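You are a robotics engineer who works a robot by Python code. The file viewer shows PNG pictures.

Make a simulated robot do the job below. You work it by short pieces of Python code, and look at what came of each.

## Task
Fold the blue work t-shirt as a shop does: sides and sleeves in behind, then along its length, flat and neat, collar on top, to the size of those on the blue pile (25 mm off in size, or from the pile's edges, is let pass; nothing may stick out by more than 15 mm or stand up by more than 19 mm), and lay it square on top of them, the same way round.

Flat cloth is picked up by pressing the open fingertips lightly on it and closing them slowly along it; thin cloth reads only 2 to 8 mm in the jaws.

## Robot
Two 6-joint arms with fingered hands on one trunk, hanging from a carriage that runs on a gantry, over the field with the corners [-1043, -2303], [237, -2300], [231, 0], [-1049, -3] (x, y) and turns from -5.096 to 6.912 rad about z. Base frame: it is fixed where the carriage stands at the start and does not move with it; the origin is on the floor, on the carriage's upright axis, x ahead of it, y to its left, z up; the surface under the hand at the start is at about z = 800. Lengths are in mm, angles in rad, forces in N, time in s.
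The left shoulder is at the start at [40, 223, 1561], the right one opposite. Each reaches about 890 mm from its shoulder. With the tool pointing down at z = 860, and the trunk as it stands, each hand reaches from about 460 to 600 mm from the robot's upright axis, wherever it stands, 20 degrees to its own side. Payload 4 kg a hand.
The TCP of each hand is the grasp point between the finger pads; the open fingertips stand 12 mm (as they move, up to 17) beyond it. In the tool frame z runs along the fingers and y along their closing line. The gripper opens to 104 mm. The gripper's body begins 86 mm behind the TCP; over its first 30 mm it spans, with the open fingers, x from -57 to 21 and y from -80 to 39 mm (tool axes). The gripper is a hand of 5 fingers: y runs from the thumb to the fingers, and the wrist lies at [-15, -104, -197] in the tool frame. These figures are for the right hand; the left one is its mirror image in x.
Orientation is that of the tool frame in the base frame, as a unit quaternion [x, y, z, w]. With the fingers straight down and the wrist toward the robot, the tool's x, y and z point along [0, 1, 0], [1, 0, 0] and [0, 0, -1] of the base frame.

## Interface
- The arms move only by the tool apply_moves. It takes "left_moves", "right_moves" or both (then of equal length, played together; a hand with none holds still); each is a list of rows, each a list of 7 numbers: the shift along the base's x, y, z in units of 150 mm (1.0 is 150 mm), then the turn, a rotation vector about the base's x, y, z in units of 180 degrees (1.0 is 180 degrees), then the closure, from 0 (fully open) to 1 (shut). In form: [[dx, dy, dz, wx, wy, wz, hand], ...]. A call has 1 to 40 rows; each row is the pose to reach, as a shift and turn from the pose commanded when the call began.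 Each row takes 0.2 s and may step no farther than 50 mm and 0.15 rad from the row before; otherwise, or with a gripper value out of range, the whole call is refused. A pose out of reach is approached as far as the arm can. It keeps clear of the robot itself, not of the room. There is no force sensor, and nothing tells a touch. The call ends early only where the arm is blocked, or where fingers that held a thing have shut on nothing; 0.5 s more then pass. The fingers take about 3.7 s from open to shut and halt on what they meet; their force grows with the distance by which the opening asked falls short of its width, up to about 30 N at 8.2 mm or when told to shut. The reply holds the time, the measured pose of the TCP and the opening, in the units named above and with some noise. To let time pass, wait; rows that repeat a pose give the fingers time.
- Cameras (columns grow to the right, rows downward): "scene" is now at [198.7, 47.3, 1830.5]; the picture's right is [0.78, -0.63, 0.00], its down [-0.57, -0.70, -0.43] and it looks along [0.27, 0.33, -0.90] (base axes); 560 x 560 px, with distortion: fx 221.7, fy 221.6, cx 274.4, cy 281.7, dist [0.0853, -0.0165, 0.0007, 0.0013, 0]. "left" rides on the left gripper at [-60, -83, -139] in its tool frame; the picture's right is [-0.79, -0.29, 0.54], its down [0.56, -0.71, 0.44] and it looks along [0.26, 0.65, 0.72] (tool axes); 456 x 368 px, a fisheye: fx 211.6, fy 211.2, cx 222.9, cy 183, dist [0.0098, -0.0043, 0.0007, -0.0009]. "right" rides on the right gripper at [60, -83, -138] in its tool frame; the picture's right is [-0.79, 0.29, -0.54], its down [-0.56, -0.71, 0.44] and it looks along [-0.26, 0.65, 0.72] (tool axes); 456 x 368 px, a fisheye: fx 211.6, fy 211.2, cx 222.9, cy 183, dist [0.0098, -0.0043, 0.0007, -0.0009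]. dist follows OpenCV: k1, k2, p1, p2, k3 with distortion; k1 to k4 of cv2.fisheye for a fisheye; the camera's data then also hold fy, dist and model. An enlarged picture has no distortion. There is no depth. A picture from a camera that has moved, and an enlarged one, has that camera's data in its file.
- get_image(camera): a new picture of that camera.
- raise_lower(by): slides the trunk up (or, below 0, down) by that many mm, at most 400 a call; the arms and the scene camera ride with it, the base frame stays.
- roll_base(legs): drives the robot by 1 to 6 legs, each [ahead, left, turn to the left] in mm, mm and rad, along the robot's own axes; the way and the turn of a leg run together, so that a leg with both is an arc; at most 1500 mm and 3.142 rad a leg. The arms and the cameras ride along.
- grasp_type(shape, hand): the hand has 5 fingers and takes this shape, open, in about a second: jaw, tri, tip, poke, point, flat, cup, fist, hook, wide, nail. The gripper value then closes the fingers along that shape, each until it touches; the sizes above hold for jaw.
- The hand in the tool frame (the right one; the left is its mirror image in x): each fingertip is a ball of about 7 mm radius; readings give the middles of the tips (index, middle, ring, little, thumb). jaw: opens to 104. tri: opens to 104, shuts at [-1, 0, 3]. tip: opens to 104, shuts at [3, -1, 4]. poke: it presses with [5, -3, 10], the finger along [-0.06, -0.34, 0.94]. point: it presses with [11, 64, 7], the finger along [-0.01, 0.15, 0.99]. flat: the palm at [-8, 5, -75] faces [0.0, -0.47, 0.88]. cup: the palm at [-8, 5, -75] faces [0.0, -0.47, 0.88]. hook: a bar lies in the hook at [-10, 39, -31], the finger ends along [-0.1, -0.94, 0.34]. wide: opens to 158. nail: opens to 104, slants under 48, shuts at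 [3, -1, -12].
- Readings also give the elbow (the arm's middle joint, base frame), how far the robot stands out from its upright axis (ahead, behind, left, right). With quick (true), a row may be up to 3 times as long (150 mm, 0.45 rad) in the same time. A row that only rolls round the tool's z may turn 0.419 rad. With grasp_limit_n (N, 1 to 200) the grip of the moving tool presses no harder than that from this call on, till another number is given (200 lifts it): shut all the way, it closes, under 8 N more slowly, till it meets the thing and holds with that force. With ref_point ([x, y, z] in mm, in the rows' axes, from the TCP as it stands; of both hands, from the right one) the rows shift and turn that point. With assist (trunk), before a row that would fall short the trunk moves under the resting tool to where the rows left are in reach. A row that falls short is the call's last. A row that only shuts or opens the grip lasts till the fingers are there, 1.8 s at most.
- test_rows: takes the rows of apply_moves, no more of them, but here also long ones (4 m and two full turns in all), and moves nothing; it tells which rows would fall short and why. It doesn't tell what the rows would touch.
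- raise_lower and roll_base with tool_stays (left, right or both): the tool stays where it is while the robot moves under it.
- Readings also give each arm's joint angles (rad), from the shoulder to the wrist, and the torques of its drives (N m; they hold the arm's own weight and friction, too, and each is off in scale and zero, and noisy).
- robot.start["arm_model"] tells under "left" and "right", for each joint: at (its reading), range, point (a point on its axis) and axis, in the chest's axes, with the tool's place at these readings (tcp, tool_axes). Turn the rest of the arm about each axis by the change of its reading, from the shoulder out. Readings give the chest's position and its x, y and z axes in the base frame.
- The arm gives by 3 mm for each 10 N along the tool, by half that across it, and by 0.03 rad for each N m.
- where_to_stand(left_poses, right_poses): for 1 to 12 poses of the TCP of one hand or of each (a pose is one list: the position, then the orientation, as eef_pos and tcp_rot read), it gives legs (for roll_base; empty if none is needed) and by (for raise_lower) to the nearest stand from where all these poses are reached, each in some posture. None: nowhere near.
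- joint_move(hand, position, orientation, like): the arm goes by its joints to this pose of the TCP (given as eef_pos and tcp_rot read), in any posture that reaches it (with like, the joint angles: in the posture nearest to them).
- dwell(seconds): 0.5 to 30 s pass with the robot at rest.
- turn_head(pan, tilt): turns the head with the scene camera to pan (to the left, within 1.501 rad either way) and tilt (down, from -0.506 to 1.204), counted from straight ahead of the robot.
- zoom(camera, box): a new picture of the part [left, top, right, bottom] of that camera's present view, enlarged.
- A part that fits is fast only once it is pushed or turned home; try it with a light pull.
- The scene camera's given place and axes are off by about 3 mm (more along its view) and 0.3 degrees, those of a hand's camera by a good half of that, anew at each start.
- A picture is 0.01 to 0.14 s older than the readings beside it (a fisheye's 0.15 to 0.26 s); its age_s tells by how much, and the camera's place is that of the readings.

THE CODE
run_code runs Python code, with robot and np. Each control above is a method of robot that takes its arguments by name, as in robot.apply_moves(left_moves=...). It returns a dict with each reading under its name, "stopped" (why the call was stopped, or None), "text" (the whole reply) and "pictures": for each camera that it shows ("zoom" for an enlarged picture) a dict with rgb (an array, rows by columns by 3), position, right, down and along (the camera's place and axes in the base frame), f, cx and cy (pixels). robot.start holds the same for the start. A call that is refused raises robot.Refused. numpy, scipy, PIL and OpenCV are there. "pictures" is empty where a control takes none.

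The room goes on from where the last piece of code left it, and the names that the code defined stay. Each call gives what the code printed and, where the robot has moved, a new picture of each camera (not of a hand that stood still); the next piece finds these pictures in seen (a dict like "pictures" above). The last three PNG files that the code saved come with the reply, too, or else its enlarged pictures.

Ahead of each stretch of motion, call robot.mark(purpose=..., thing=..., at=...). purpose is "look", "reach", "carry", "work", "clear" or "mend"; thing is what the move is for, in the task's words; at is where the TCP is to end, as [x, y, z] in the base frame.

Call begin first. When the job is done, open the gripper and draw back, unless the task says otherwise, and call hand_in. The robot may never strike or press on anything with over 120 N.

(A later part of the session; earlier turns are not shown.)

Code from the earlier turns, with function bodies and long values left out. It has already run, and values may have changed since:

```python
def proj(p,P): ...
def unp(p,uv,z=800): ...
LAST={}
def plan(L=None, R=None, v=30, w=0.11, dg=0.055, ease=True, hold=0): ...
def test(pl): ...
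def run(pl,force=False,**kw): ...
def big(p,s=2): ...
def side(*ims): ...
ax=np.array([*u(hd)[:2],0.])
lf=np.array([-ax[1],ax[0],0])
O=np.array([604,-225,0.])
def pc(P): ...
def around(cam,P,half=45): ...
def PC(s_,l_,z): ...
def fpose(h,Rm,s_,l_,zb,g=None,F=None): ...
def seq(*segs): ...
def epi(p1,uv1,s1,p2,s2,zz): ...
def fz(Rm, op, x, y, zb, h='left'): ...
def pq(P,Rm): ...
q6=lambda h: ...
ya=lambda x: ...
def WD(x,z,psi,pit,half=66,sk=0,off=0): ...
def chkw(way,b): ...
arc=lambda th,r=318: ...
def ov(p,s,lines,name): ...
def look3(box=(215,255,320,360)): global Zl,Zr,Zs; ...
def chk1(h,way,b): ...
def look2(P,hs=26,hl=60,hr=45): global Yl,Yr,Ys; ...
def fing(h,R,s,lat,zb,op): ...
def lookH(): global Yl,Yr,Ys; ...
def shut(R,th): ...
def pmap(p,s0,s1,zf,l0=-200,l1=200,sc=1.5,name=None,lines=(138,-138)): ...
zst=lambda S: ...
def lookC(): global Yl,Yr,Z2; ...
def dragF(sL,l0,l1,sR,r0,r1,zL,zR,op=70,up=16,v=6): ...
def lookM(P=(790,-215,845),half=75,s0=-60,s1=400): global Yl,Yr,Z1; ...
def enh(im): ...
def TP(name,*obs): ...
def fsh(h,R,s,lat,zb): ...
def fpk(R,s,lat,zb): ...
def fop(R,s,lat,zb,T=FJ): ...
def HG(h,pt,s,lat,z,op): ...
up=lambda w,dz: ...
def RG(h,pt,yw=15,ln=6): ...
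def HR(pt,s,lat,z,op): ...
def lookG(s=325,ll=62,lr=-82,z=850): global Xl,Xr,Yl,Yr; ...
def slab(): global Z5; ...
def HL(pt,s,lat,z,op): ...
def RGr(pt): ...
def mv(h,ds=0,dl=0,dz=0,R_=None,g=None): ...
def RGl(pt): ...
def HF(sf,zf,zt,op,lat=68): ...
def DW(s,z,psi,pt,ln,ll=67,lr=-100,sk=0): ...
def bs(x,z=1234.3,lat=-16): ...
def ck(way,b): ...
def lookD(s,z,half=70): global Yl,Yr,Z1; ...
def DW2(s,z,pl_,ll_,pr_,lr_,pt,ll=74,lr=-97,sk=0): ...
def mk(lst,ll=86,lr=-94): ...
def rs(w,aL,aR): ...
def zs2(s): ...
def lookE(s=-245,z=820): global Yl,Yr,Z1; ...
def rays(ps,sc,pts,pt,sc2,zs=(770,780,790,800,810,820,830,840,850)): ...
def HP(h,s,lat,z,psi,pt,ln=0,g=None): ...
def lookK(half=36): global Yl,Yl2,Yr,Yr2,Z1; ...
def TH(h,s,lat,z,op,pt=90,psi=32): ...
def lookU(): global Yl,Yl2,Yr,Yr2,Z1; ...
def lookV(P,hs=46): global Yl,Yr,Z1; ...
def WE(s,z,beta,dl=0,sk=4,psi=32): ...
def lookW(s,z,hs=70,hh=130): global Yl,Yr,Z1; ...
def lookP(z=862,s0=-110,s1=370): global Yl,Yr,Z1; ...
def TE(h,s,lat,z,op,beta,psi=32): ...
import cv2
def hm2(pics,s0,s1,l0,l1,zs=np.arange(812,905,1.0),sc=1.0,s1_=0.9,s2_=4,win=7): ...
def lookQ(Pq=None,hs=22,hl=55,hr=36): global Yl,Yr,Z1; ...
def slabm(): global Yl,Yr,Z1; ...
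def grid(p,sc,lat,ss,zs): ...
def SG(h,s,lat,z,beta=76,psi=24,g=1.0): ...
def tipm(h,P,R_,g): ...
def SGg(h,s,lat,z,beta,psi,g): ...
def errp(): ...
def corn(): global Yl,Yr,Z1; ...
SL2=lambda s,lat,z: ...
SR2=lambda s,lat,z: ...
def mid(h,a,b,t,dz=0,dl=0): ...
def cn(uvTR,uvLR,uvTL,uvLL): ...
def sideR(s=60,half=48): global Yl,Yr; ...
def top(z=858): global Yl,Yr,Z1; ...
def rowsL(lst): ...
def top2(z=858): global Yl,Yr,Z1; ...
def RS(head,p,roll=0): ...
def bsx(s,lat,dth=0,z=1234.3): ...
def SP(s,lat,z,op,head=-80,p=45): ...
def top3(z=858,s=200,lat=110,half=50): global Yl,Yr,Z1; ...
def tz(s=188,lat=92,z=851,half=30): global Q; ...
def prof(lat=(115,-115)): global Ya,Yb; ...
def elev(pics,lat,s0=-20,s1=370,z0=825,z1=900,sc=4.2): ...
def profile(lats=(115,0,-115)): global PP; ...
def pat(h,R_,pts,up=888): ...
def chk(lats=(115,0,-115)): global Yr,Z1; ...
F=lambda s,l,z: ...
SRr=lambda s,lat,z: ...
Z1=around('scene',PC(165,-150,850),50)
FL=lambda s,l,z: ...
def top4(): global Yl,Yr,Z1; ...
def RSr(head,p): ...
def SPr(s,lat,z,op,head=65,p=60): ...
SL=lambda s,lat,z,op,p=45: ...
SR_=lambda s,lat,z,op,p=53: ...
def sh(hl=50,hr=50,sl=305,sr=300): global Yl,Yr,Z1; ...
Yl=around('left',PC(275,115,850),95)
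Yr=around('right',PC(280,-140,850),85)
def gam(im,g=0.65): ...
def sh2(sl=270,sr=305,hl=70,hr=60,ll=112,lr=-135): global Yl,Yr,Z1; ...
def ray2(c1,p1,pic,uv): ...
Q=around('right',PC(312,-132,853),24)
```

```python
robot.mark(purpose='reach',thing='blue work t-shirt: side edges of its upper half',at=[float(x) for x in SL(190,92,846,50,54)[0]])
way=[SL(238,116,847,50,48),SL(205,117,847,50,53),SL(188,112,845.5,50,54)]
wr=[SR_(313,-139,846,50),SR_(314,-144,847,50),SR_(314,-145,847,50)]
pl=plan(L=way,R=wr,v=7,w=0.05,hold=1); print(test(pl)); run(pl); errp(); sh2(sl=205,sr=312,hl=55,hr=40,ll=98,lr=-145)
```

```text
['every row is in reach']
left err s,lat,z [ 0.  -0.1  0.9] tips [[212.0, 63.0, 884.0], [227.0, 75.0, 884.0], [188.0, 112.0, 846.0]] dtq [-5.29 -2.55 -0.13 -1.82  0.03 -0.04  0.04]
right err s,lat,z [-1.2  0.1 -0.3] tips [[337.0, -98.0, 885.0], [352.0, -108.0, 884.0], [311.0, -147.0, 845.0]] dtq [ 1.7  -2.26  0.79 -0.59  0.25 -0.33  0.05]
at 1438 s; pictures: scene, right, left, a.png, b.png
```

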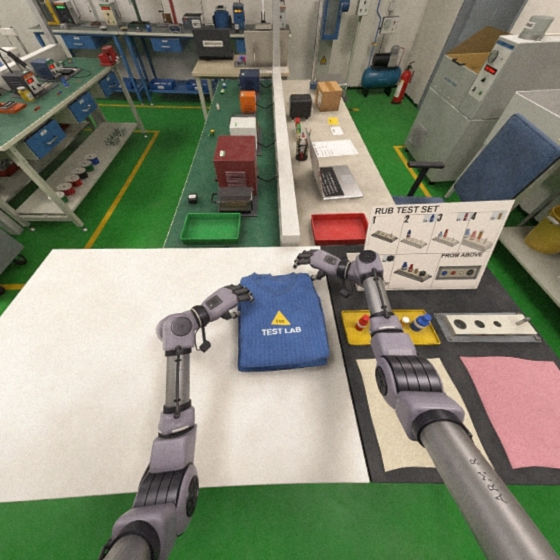

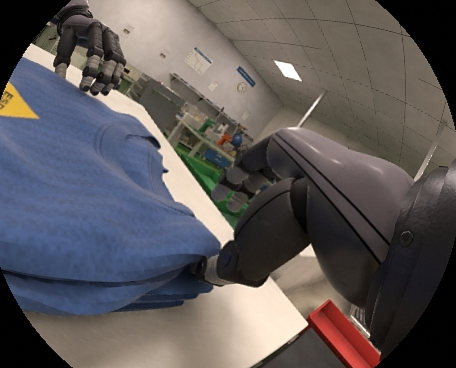

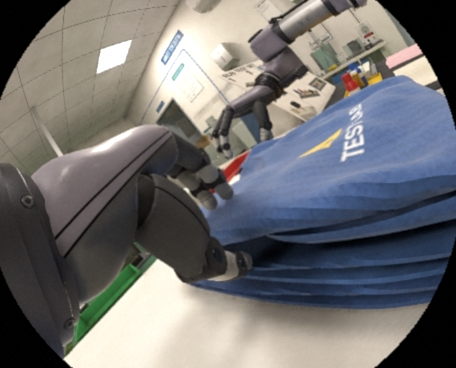

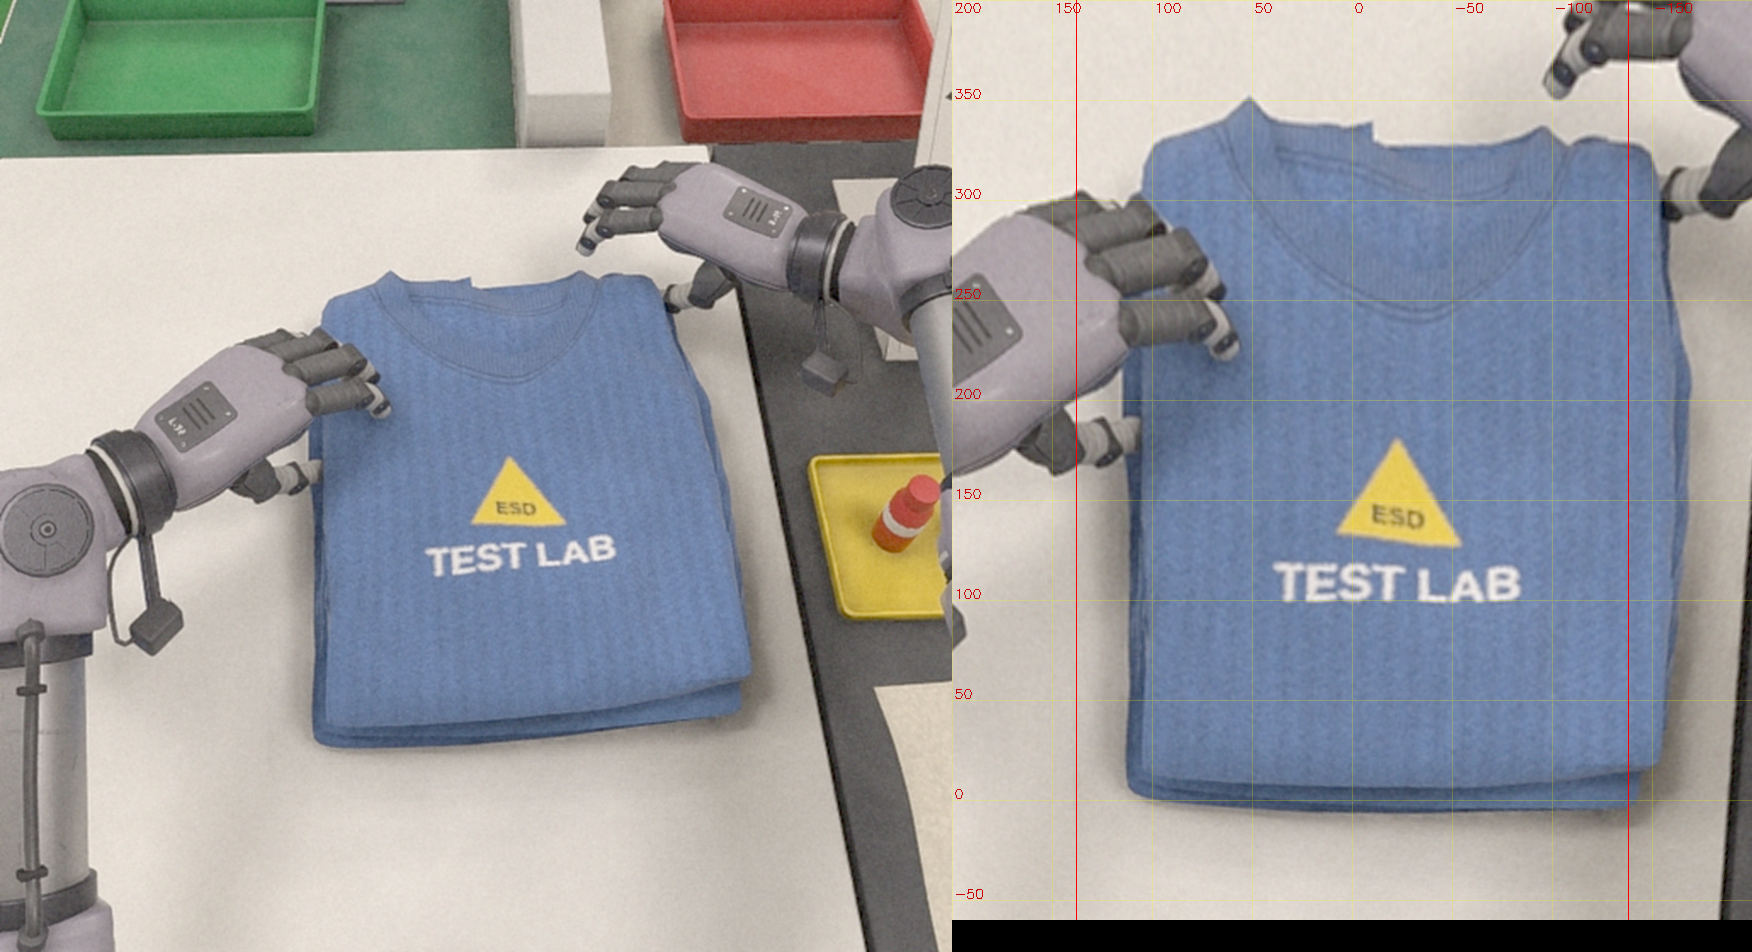

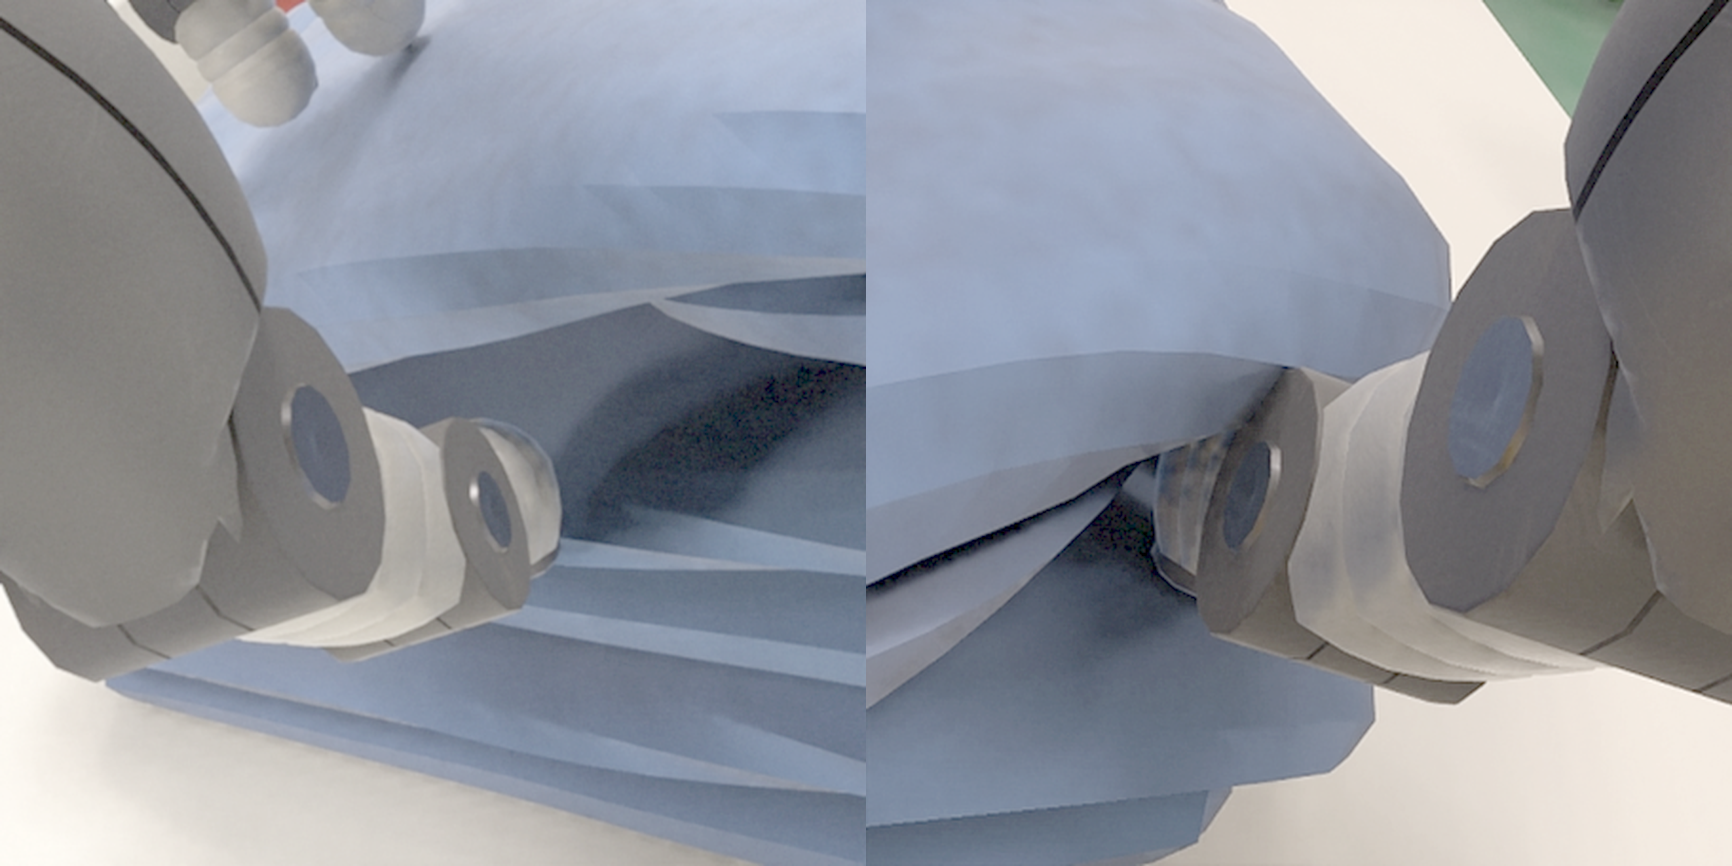

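```python
run(plan(L=[SL(191,100,845.5,50,54),SL(195,88,846.5,50,54),SL(200,86,852,50,54)],v=4,hold=1)); errp(); sh2(sl=210,sr=312,hl=55,hr=40,ll=88,lr=-145)
```

```text
left err s,lat,z [-0.4 -0.2  0.4] tips [[224.0, 37.0, 890.0], [238.0, 48.0, 890.0], [200.0, 86.0, 852.0]] dtq [-3.96 -3.7   0.07 -0.4  -0.3   0.28  0.  ]
right err s,lat,z [-1.4 -0.1  0.1] tips [[336.0, -98.0, 885.0], [352.0, -108.0, 885.0], [313.0, -145.0, 848.0]] dtq [ 0.7  -1.5   0.72 -0.03 -0.27 -0.25  0.01]
at 1441 s; pictures: scene, left, a.png, b.png
```

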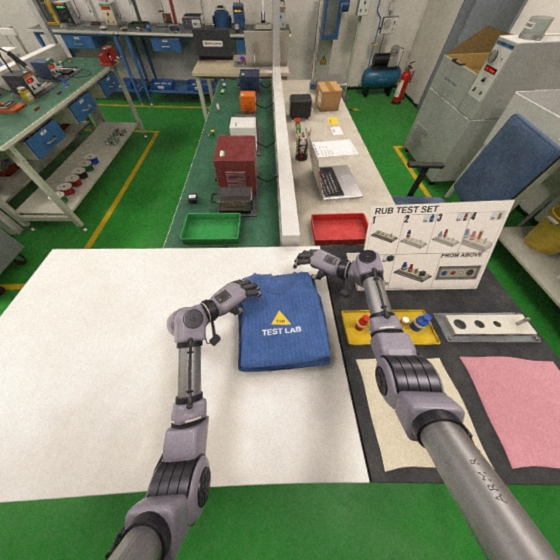

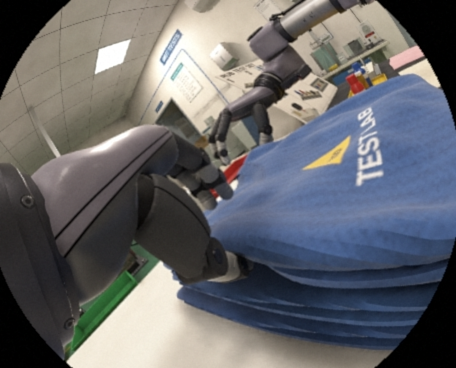

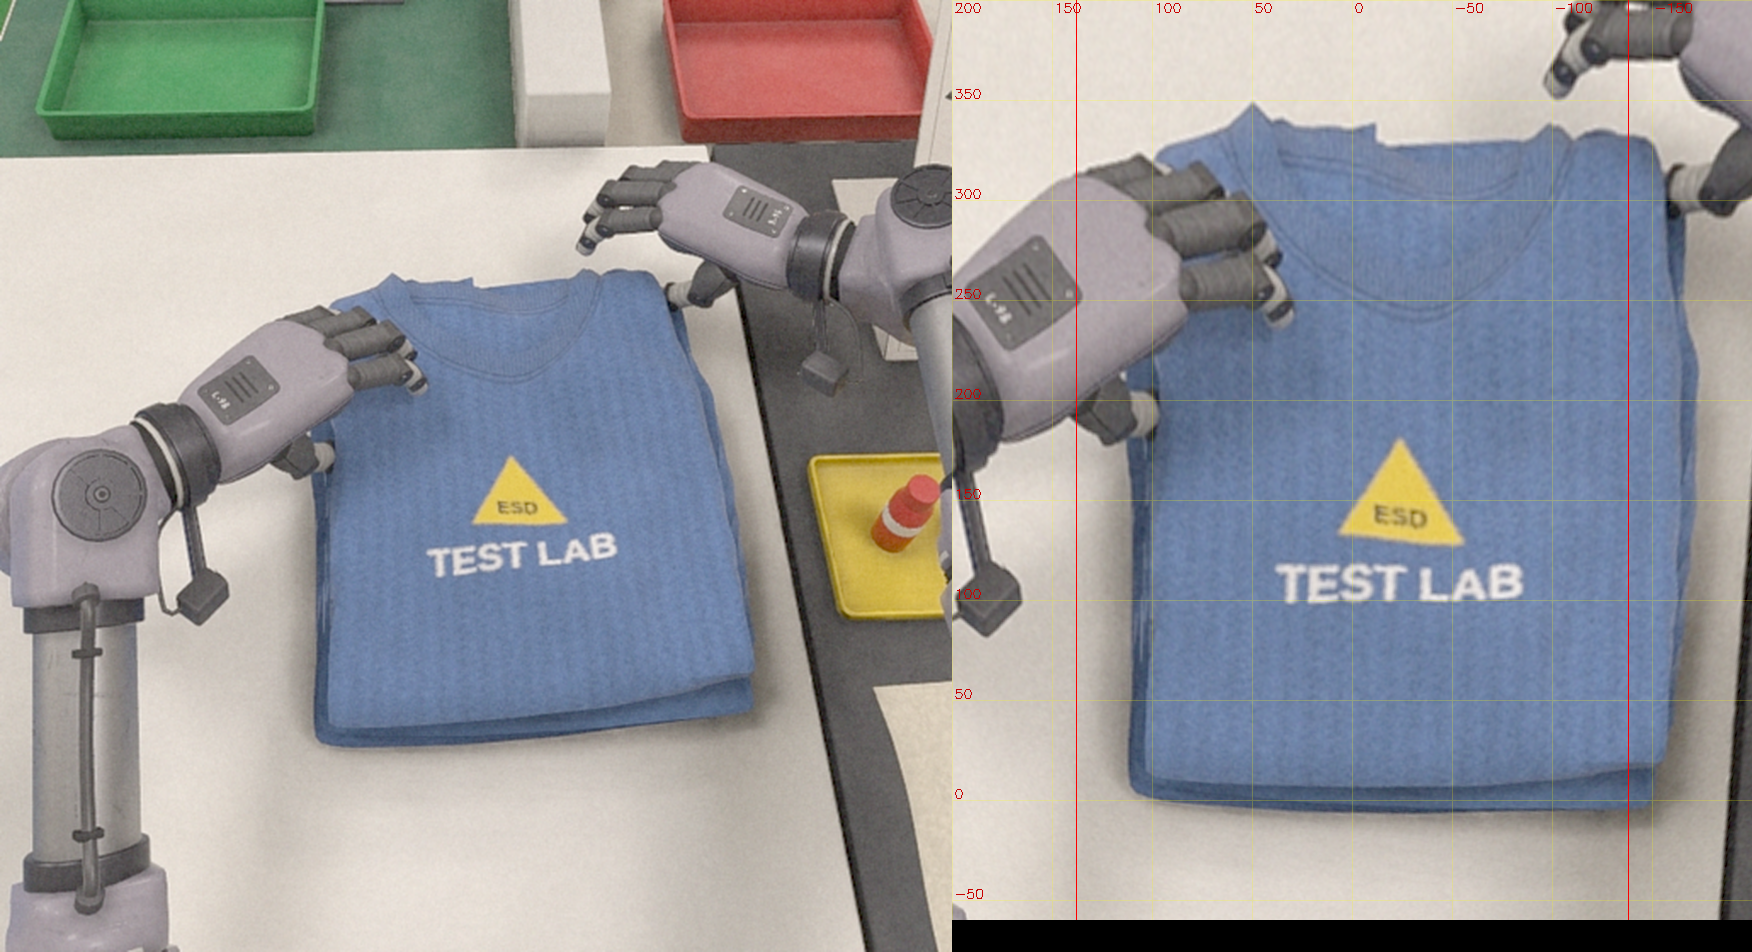

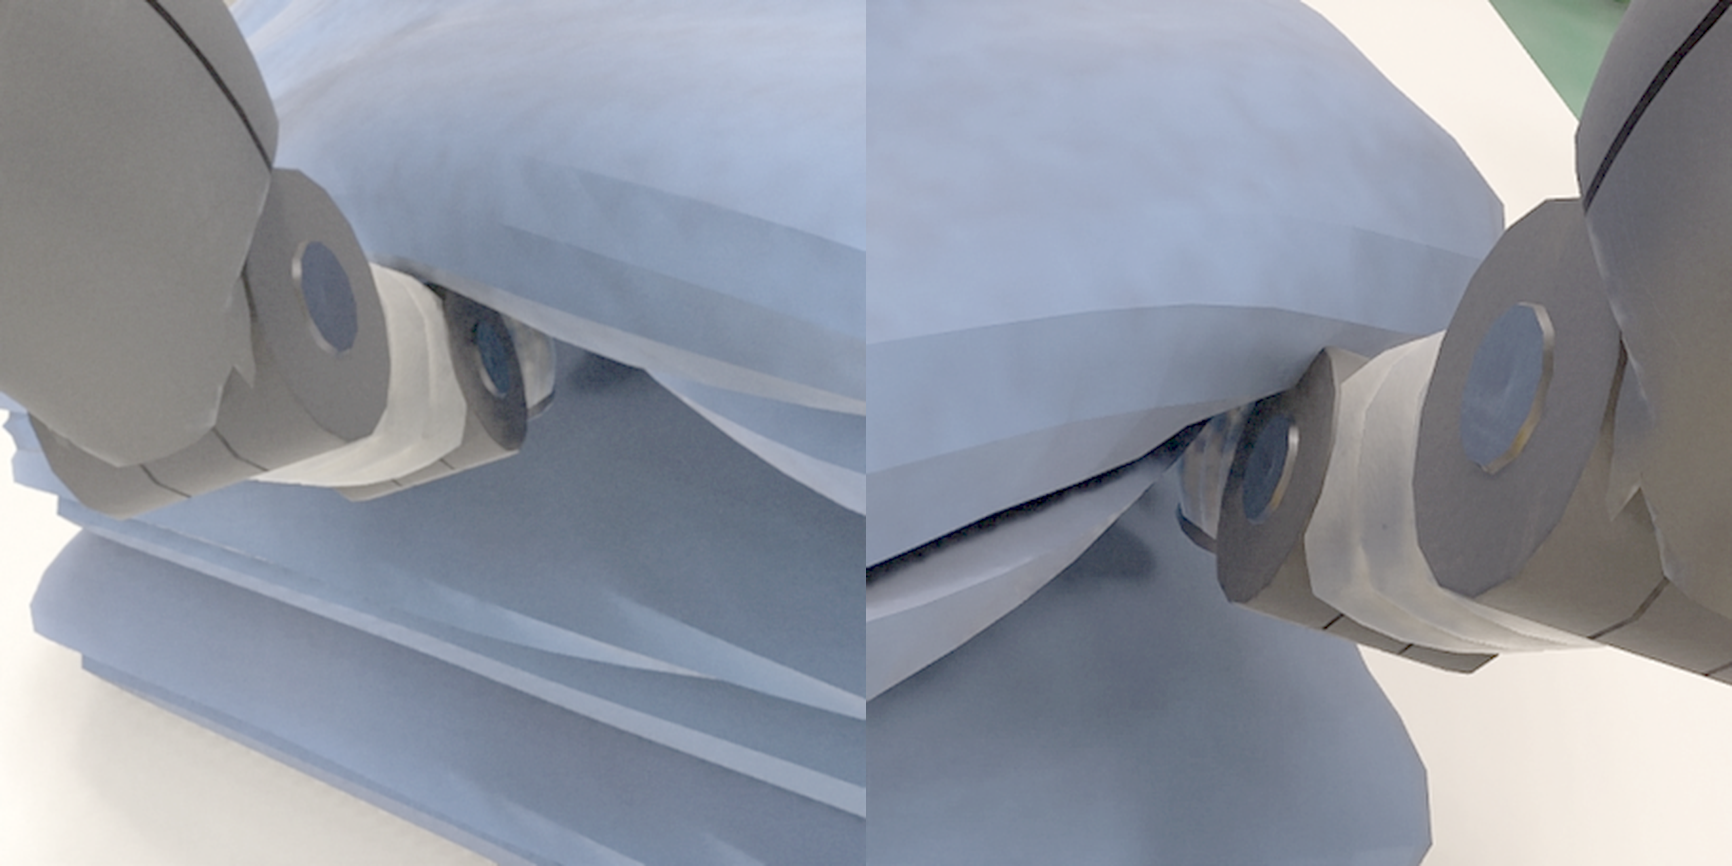

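```python
def elevl(p,z,s0=-20,s1=380,l0=60,l1=170,sc=4.0):
    ss=np.arange(s1,s0,-1/sc); ls=np.arange(l0,l1,1/sc); Lt,S=np.meshgrid(ls,ss,indexing='ij')
    P=np.array([O[0],O[1],0.])+S[...,None]*ax+Lt[...,None]*lf; P[...,2]=z
    uv=proj(p,P).astype(np.float32); im=cv2.remap(p['rgb'],uv[...,0],uv[...,1],cv2.INTER_CUBIC)
    im=(255*(im/255.)**0.6).astype('uint8'); o=im.copy()
    for l in range(int(np.ceil(l0/10))*10,l1,10): cv2.line(o,(0,int((l-l0)*sc)),(im.shape[1],int((l-l0)*sc)),(255,255,0),1)
    for s in range(0,s1,50): cv2.line(o,(int((s1-s)*sc),0),(int((s1-s)*sc),im.shape[0]),(255,255,0),1)
    im=cv2.addWeighted(im,0.7,o,0.3,0)
    for l in range(int(np.ceil(l0/10))*10,l1,10): cv2.putText(im,str(l),(2,int((l-l0)*sc)-2),0,0.45,(200,0,0),1)
    for s in range(0,s1,50): cv2.putText(im,str(s),(int((s1-s)*sc)+2,12),0,0.45,(200,0,0),1)
    cv2.putText(im,'z %d'%z,(60,40),0,0.7,(200,0,0),2)
    return im
Wl=robot.get_image(camera='left')['pictures']['left']; Wr=robot.get_image(camera='right')['pictures']['right']
print(pc(Wl['position']),pc(Wr['position']))
side(big(Wl,2),big(Wr,2)).save('/tmp/a.png')
Q=around('scene',PC(40,0,830),62); pmap(Q,-40,130,820,sc=4.2,l0=-190,l1=170).save('/tmp/b.png')
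print(np.round(pc(Q['position'])))
```

```text
[ 77.9 152.3 937.2] [ 191.7 -213.   929.8]
[-169.   26. 1516.]
at 1441 s; pictures: a.png, b.png
```

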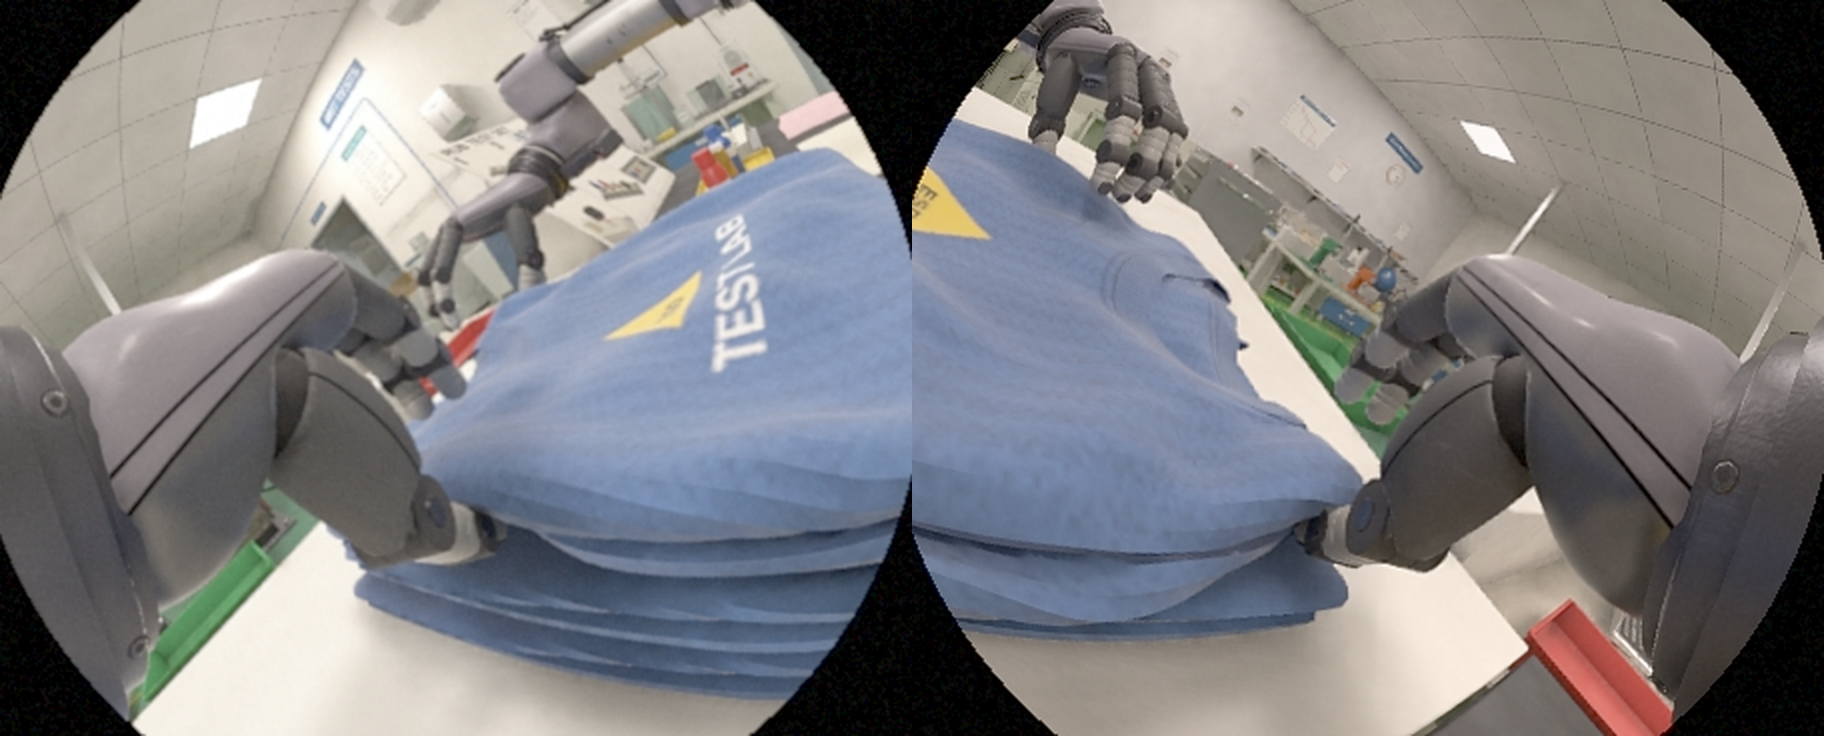

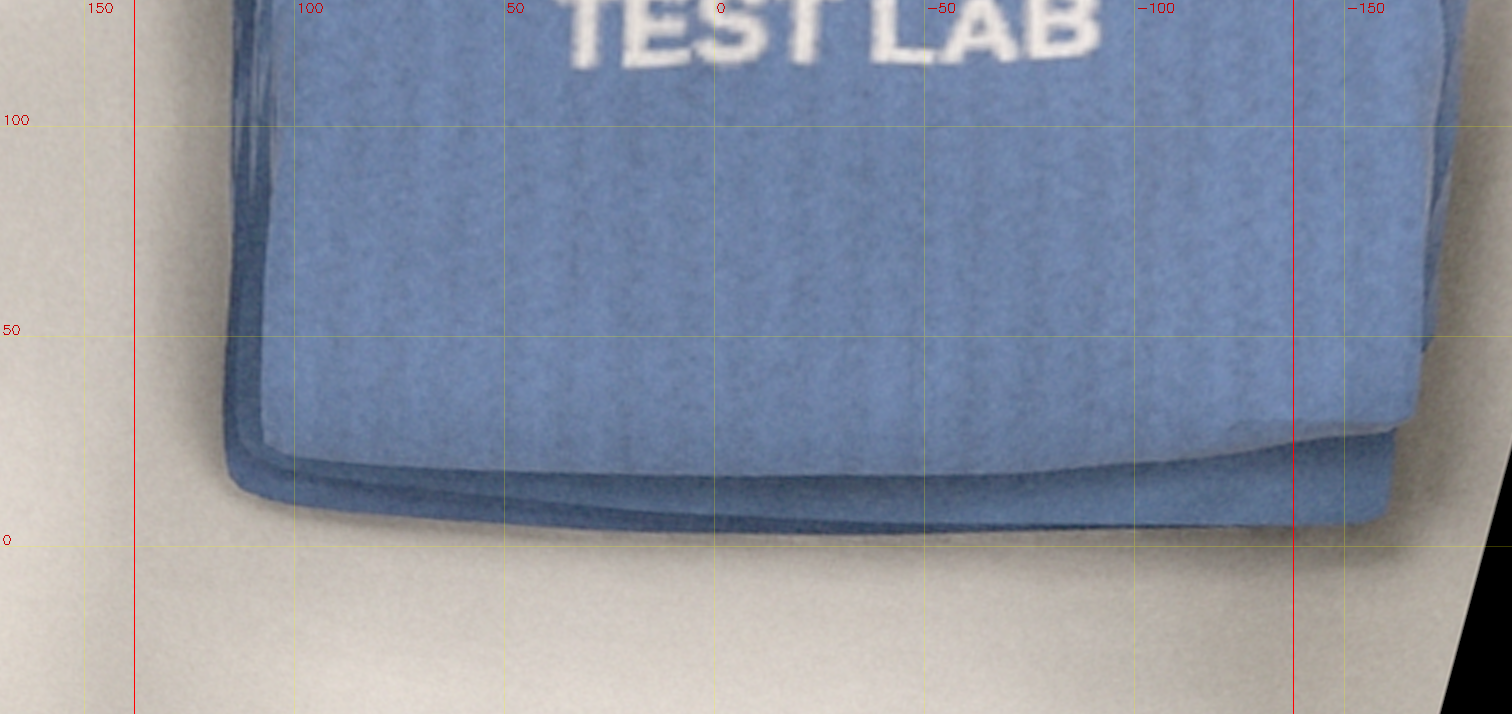

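```python
run(plan(L=[SL(208,86,857,50,54),SL(262,85,858,44,54)],R=[SR_(314,-145,848,48),SR_(314,-145,851,40)],v=6,hold=1)); errp(); sh2(sl=265,sr=312,hl=55,hr=40,ll=88,lr=-145)
```

```text
left err s,lat,z [-0.2 -1.2 -0.2] tips [[283.0, 40.0, 891.0], [297.0, 50.0, 892.0], [262.0, 84.0, 857.0]] dtq [-0.45 -2.58 -0.09 -0.16 -0.16  0.29 -0.09]
right err s,lat,z [-1.7 -0.2 -0.5] tips [[332.0, -104.0, 883.0], [347.0, -114.0, 883.0], [312.0, -145.0, 851.0]] dtq [ 1.72 -1.24  0.59  0.01  0.16 -0.34  0.05]
at 1444 s; pictures: scene, right, left, a.png, b.png
```

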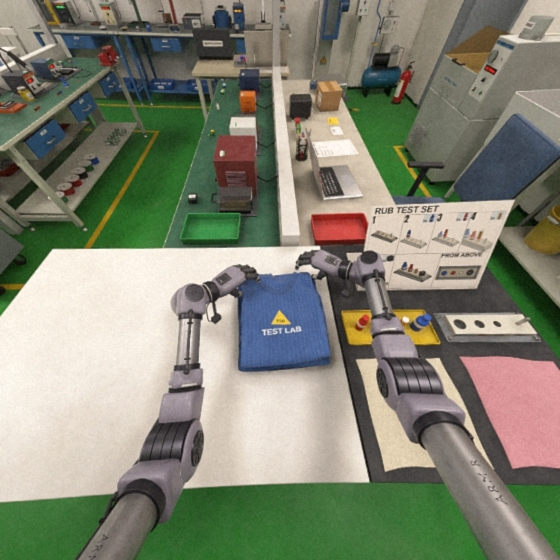

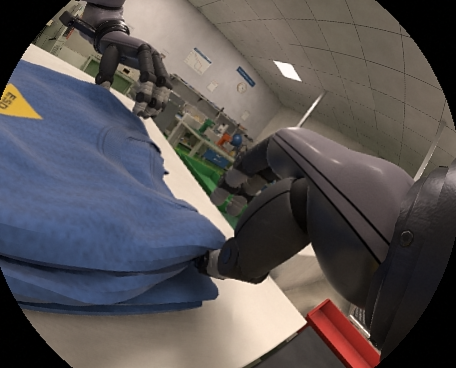

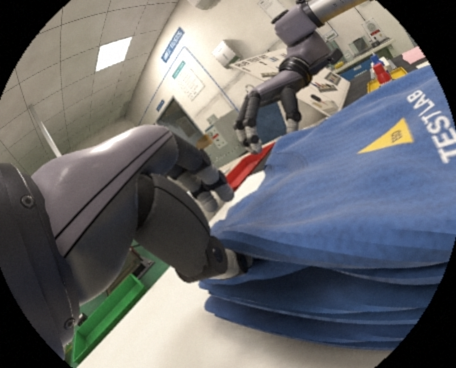

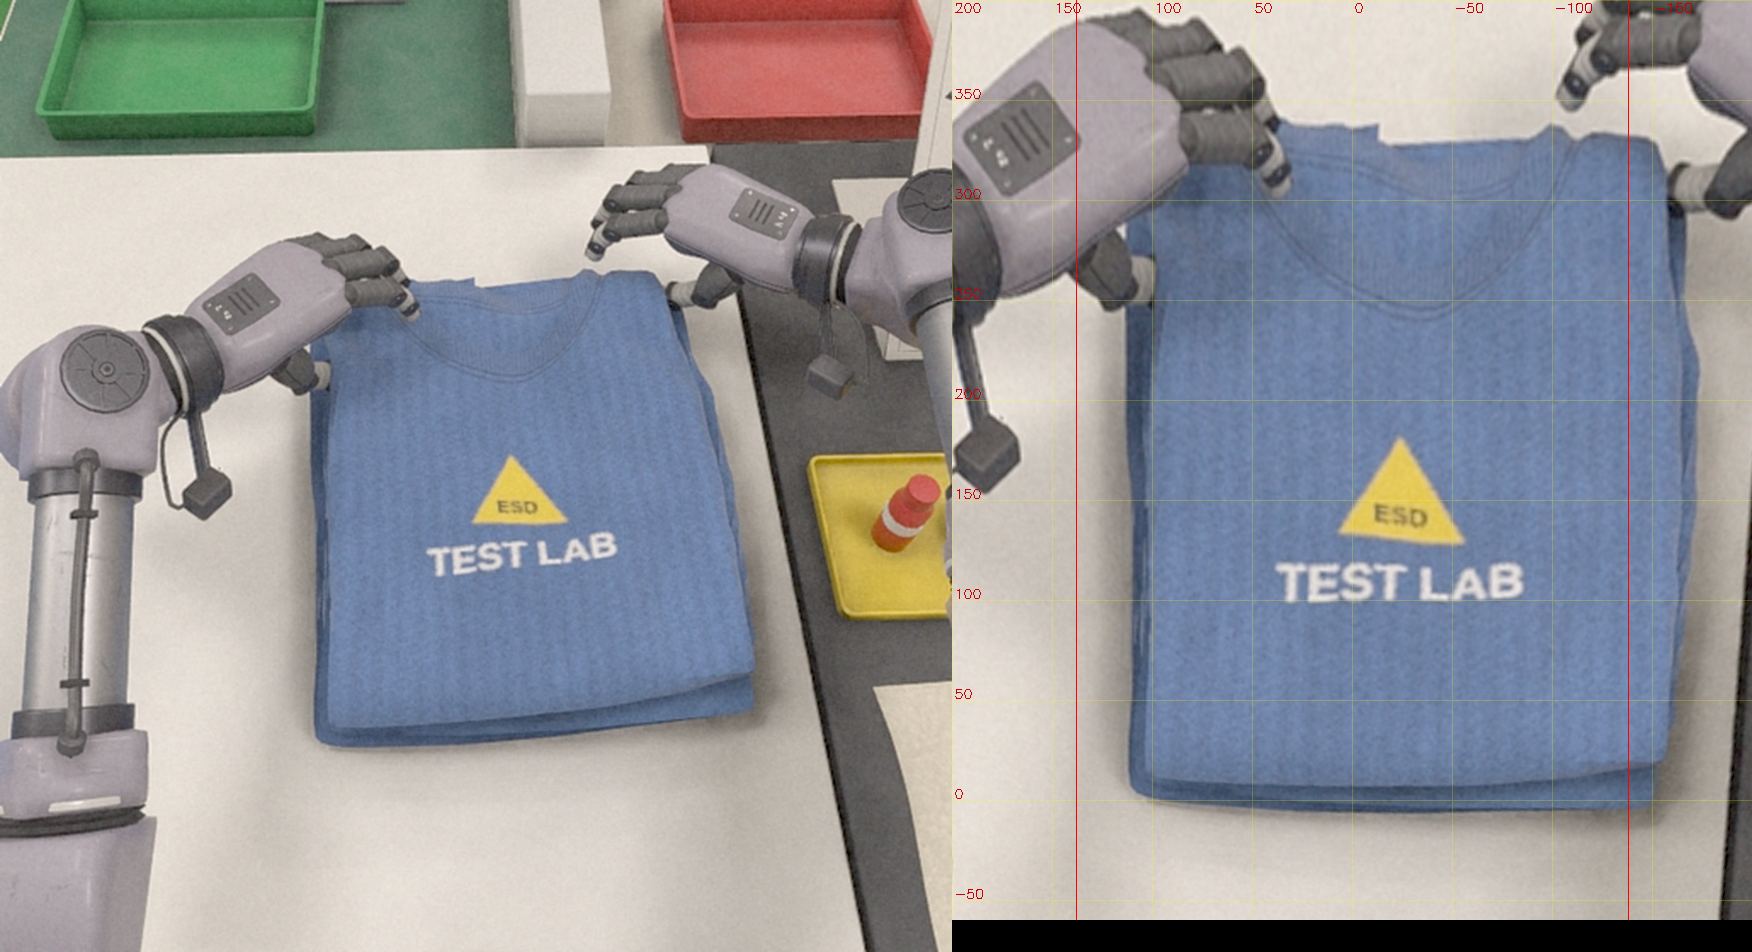

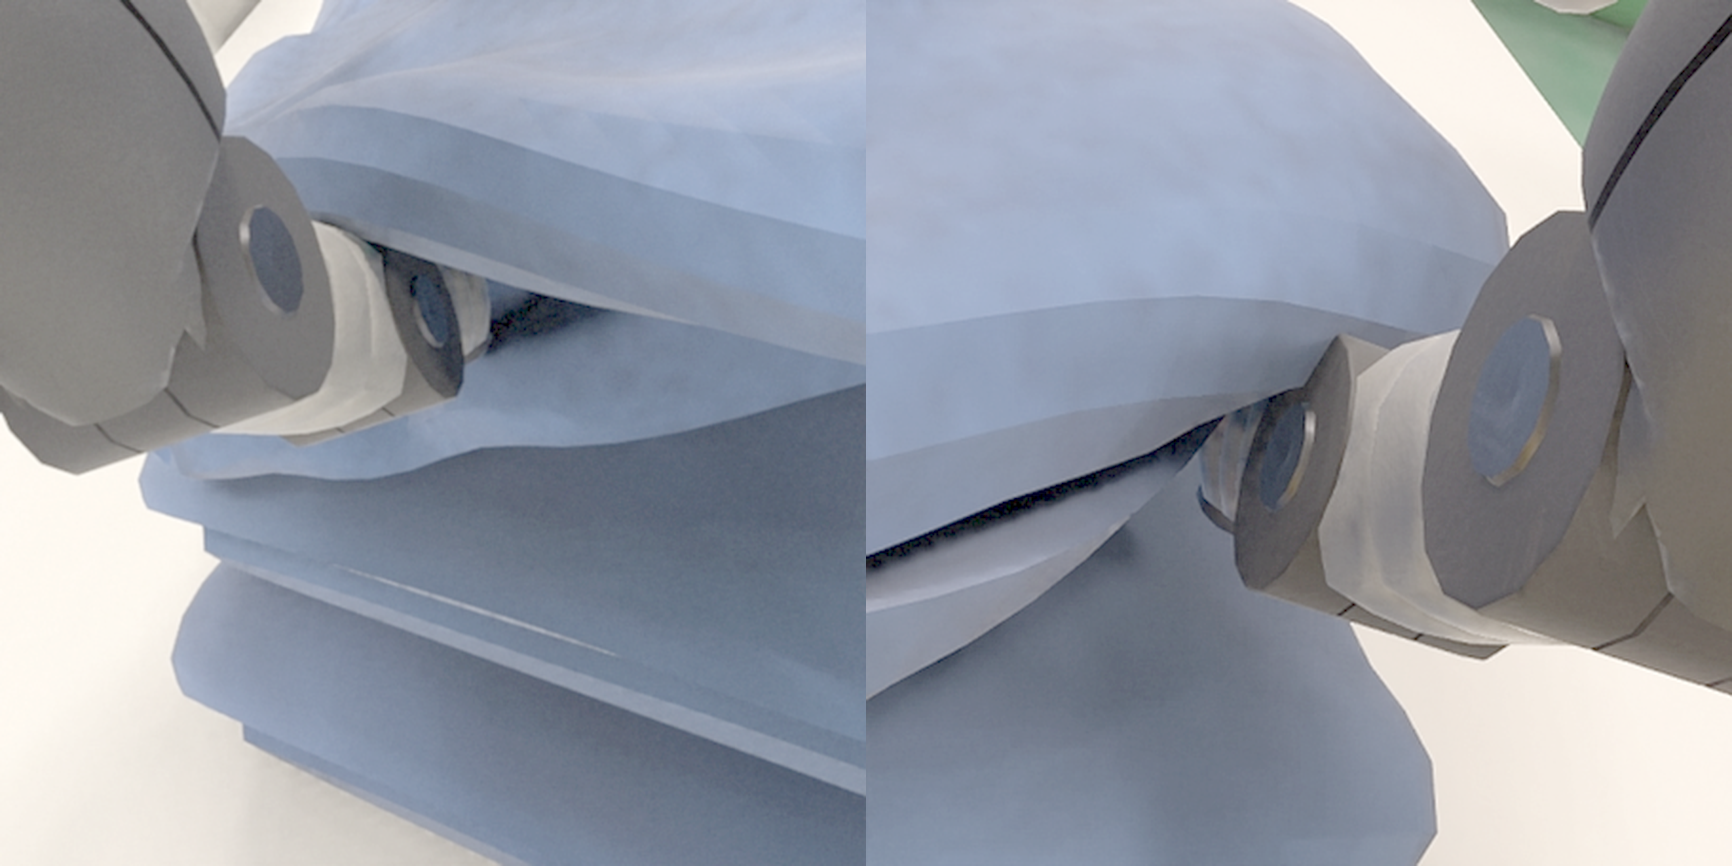

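```python
def shutp(w): return (w[0],w[1],1.0)
run(plan(L=[SL(276,85,859,34,54),SL(278,85,859,14,54)],R=[SR_(313,-144,854,32),SR_(313,-144,855,14)],v=4,dg=0.035,hold=1))
a=shutp(SL(278,85,859,6,54)); c=shutp(SR_(313,-144,855,6))
run({'left':[a]*5,'right':[c]*5},grasp_limit_n=5)
print(LAST['left_opening'],LAST['right_opening']); errp(); sh2(sl=280,sr=315,hl=55,hr=50,ll=82,lr=-140)
```

```text
10.6 5.3
left err s,lat,z [-0.  -0.7  0.3] tips [[283.0, 66.0, 872.0], [297.0, 74.0, 872.0], [279.0, 83.0, 862.0]] dtq [-0.29 -2.26 -0.01 -0.56 -0.32  0.19 -0.05]
right err s,lat,z [-1.4  0.4  0.1] tips [[317.0, -126.0, 866.0], [330.0, -136.0, 868.0], [314.0, -140.0, 861.0]] dtq [ 1.34 -1.22  0.88 -0.29  0.07 -0.31  0.08]
at 1448 s; pictures: scene, right, left, a.png, b.png
```

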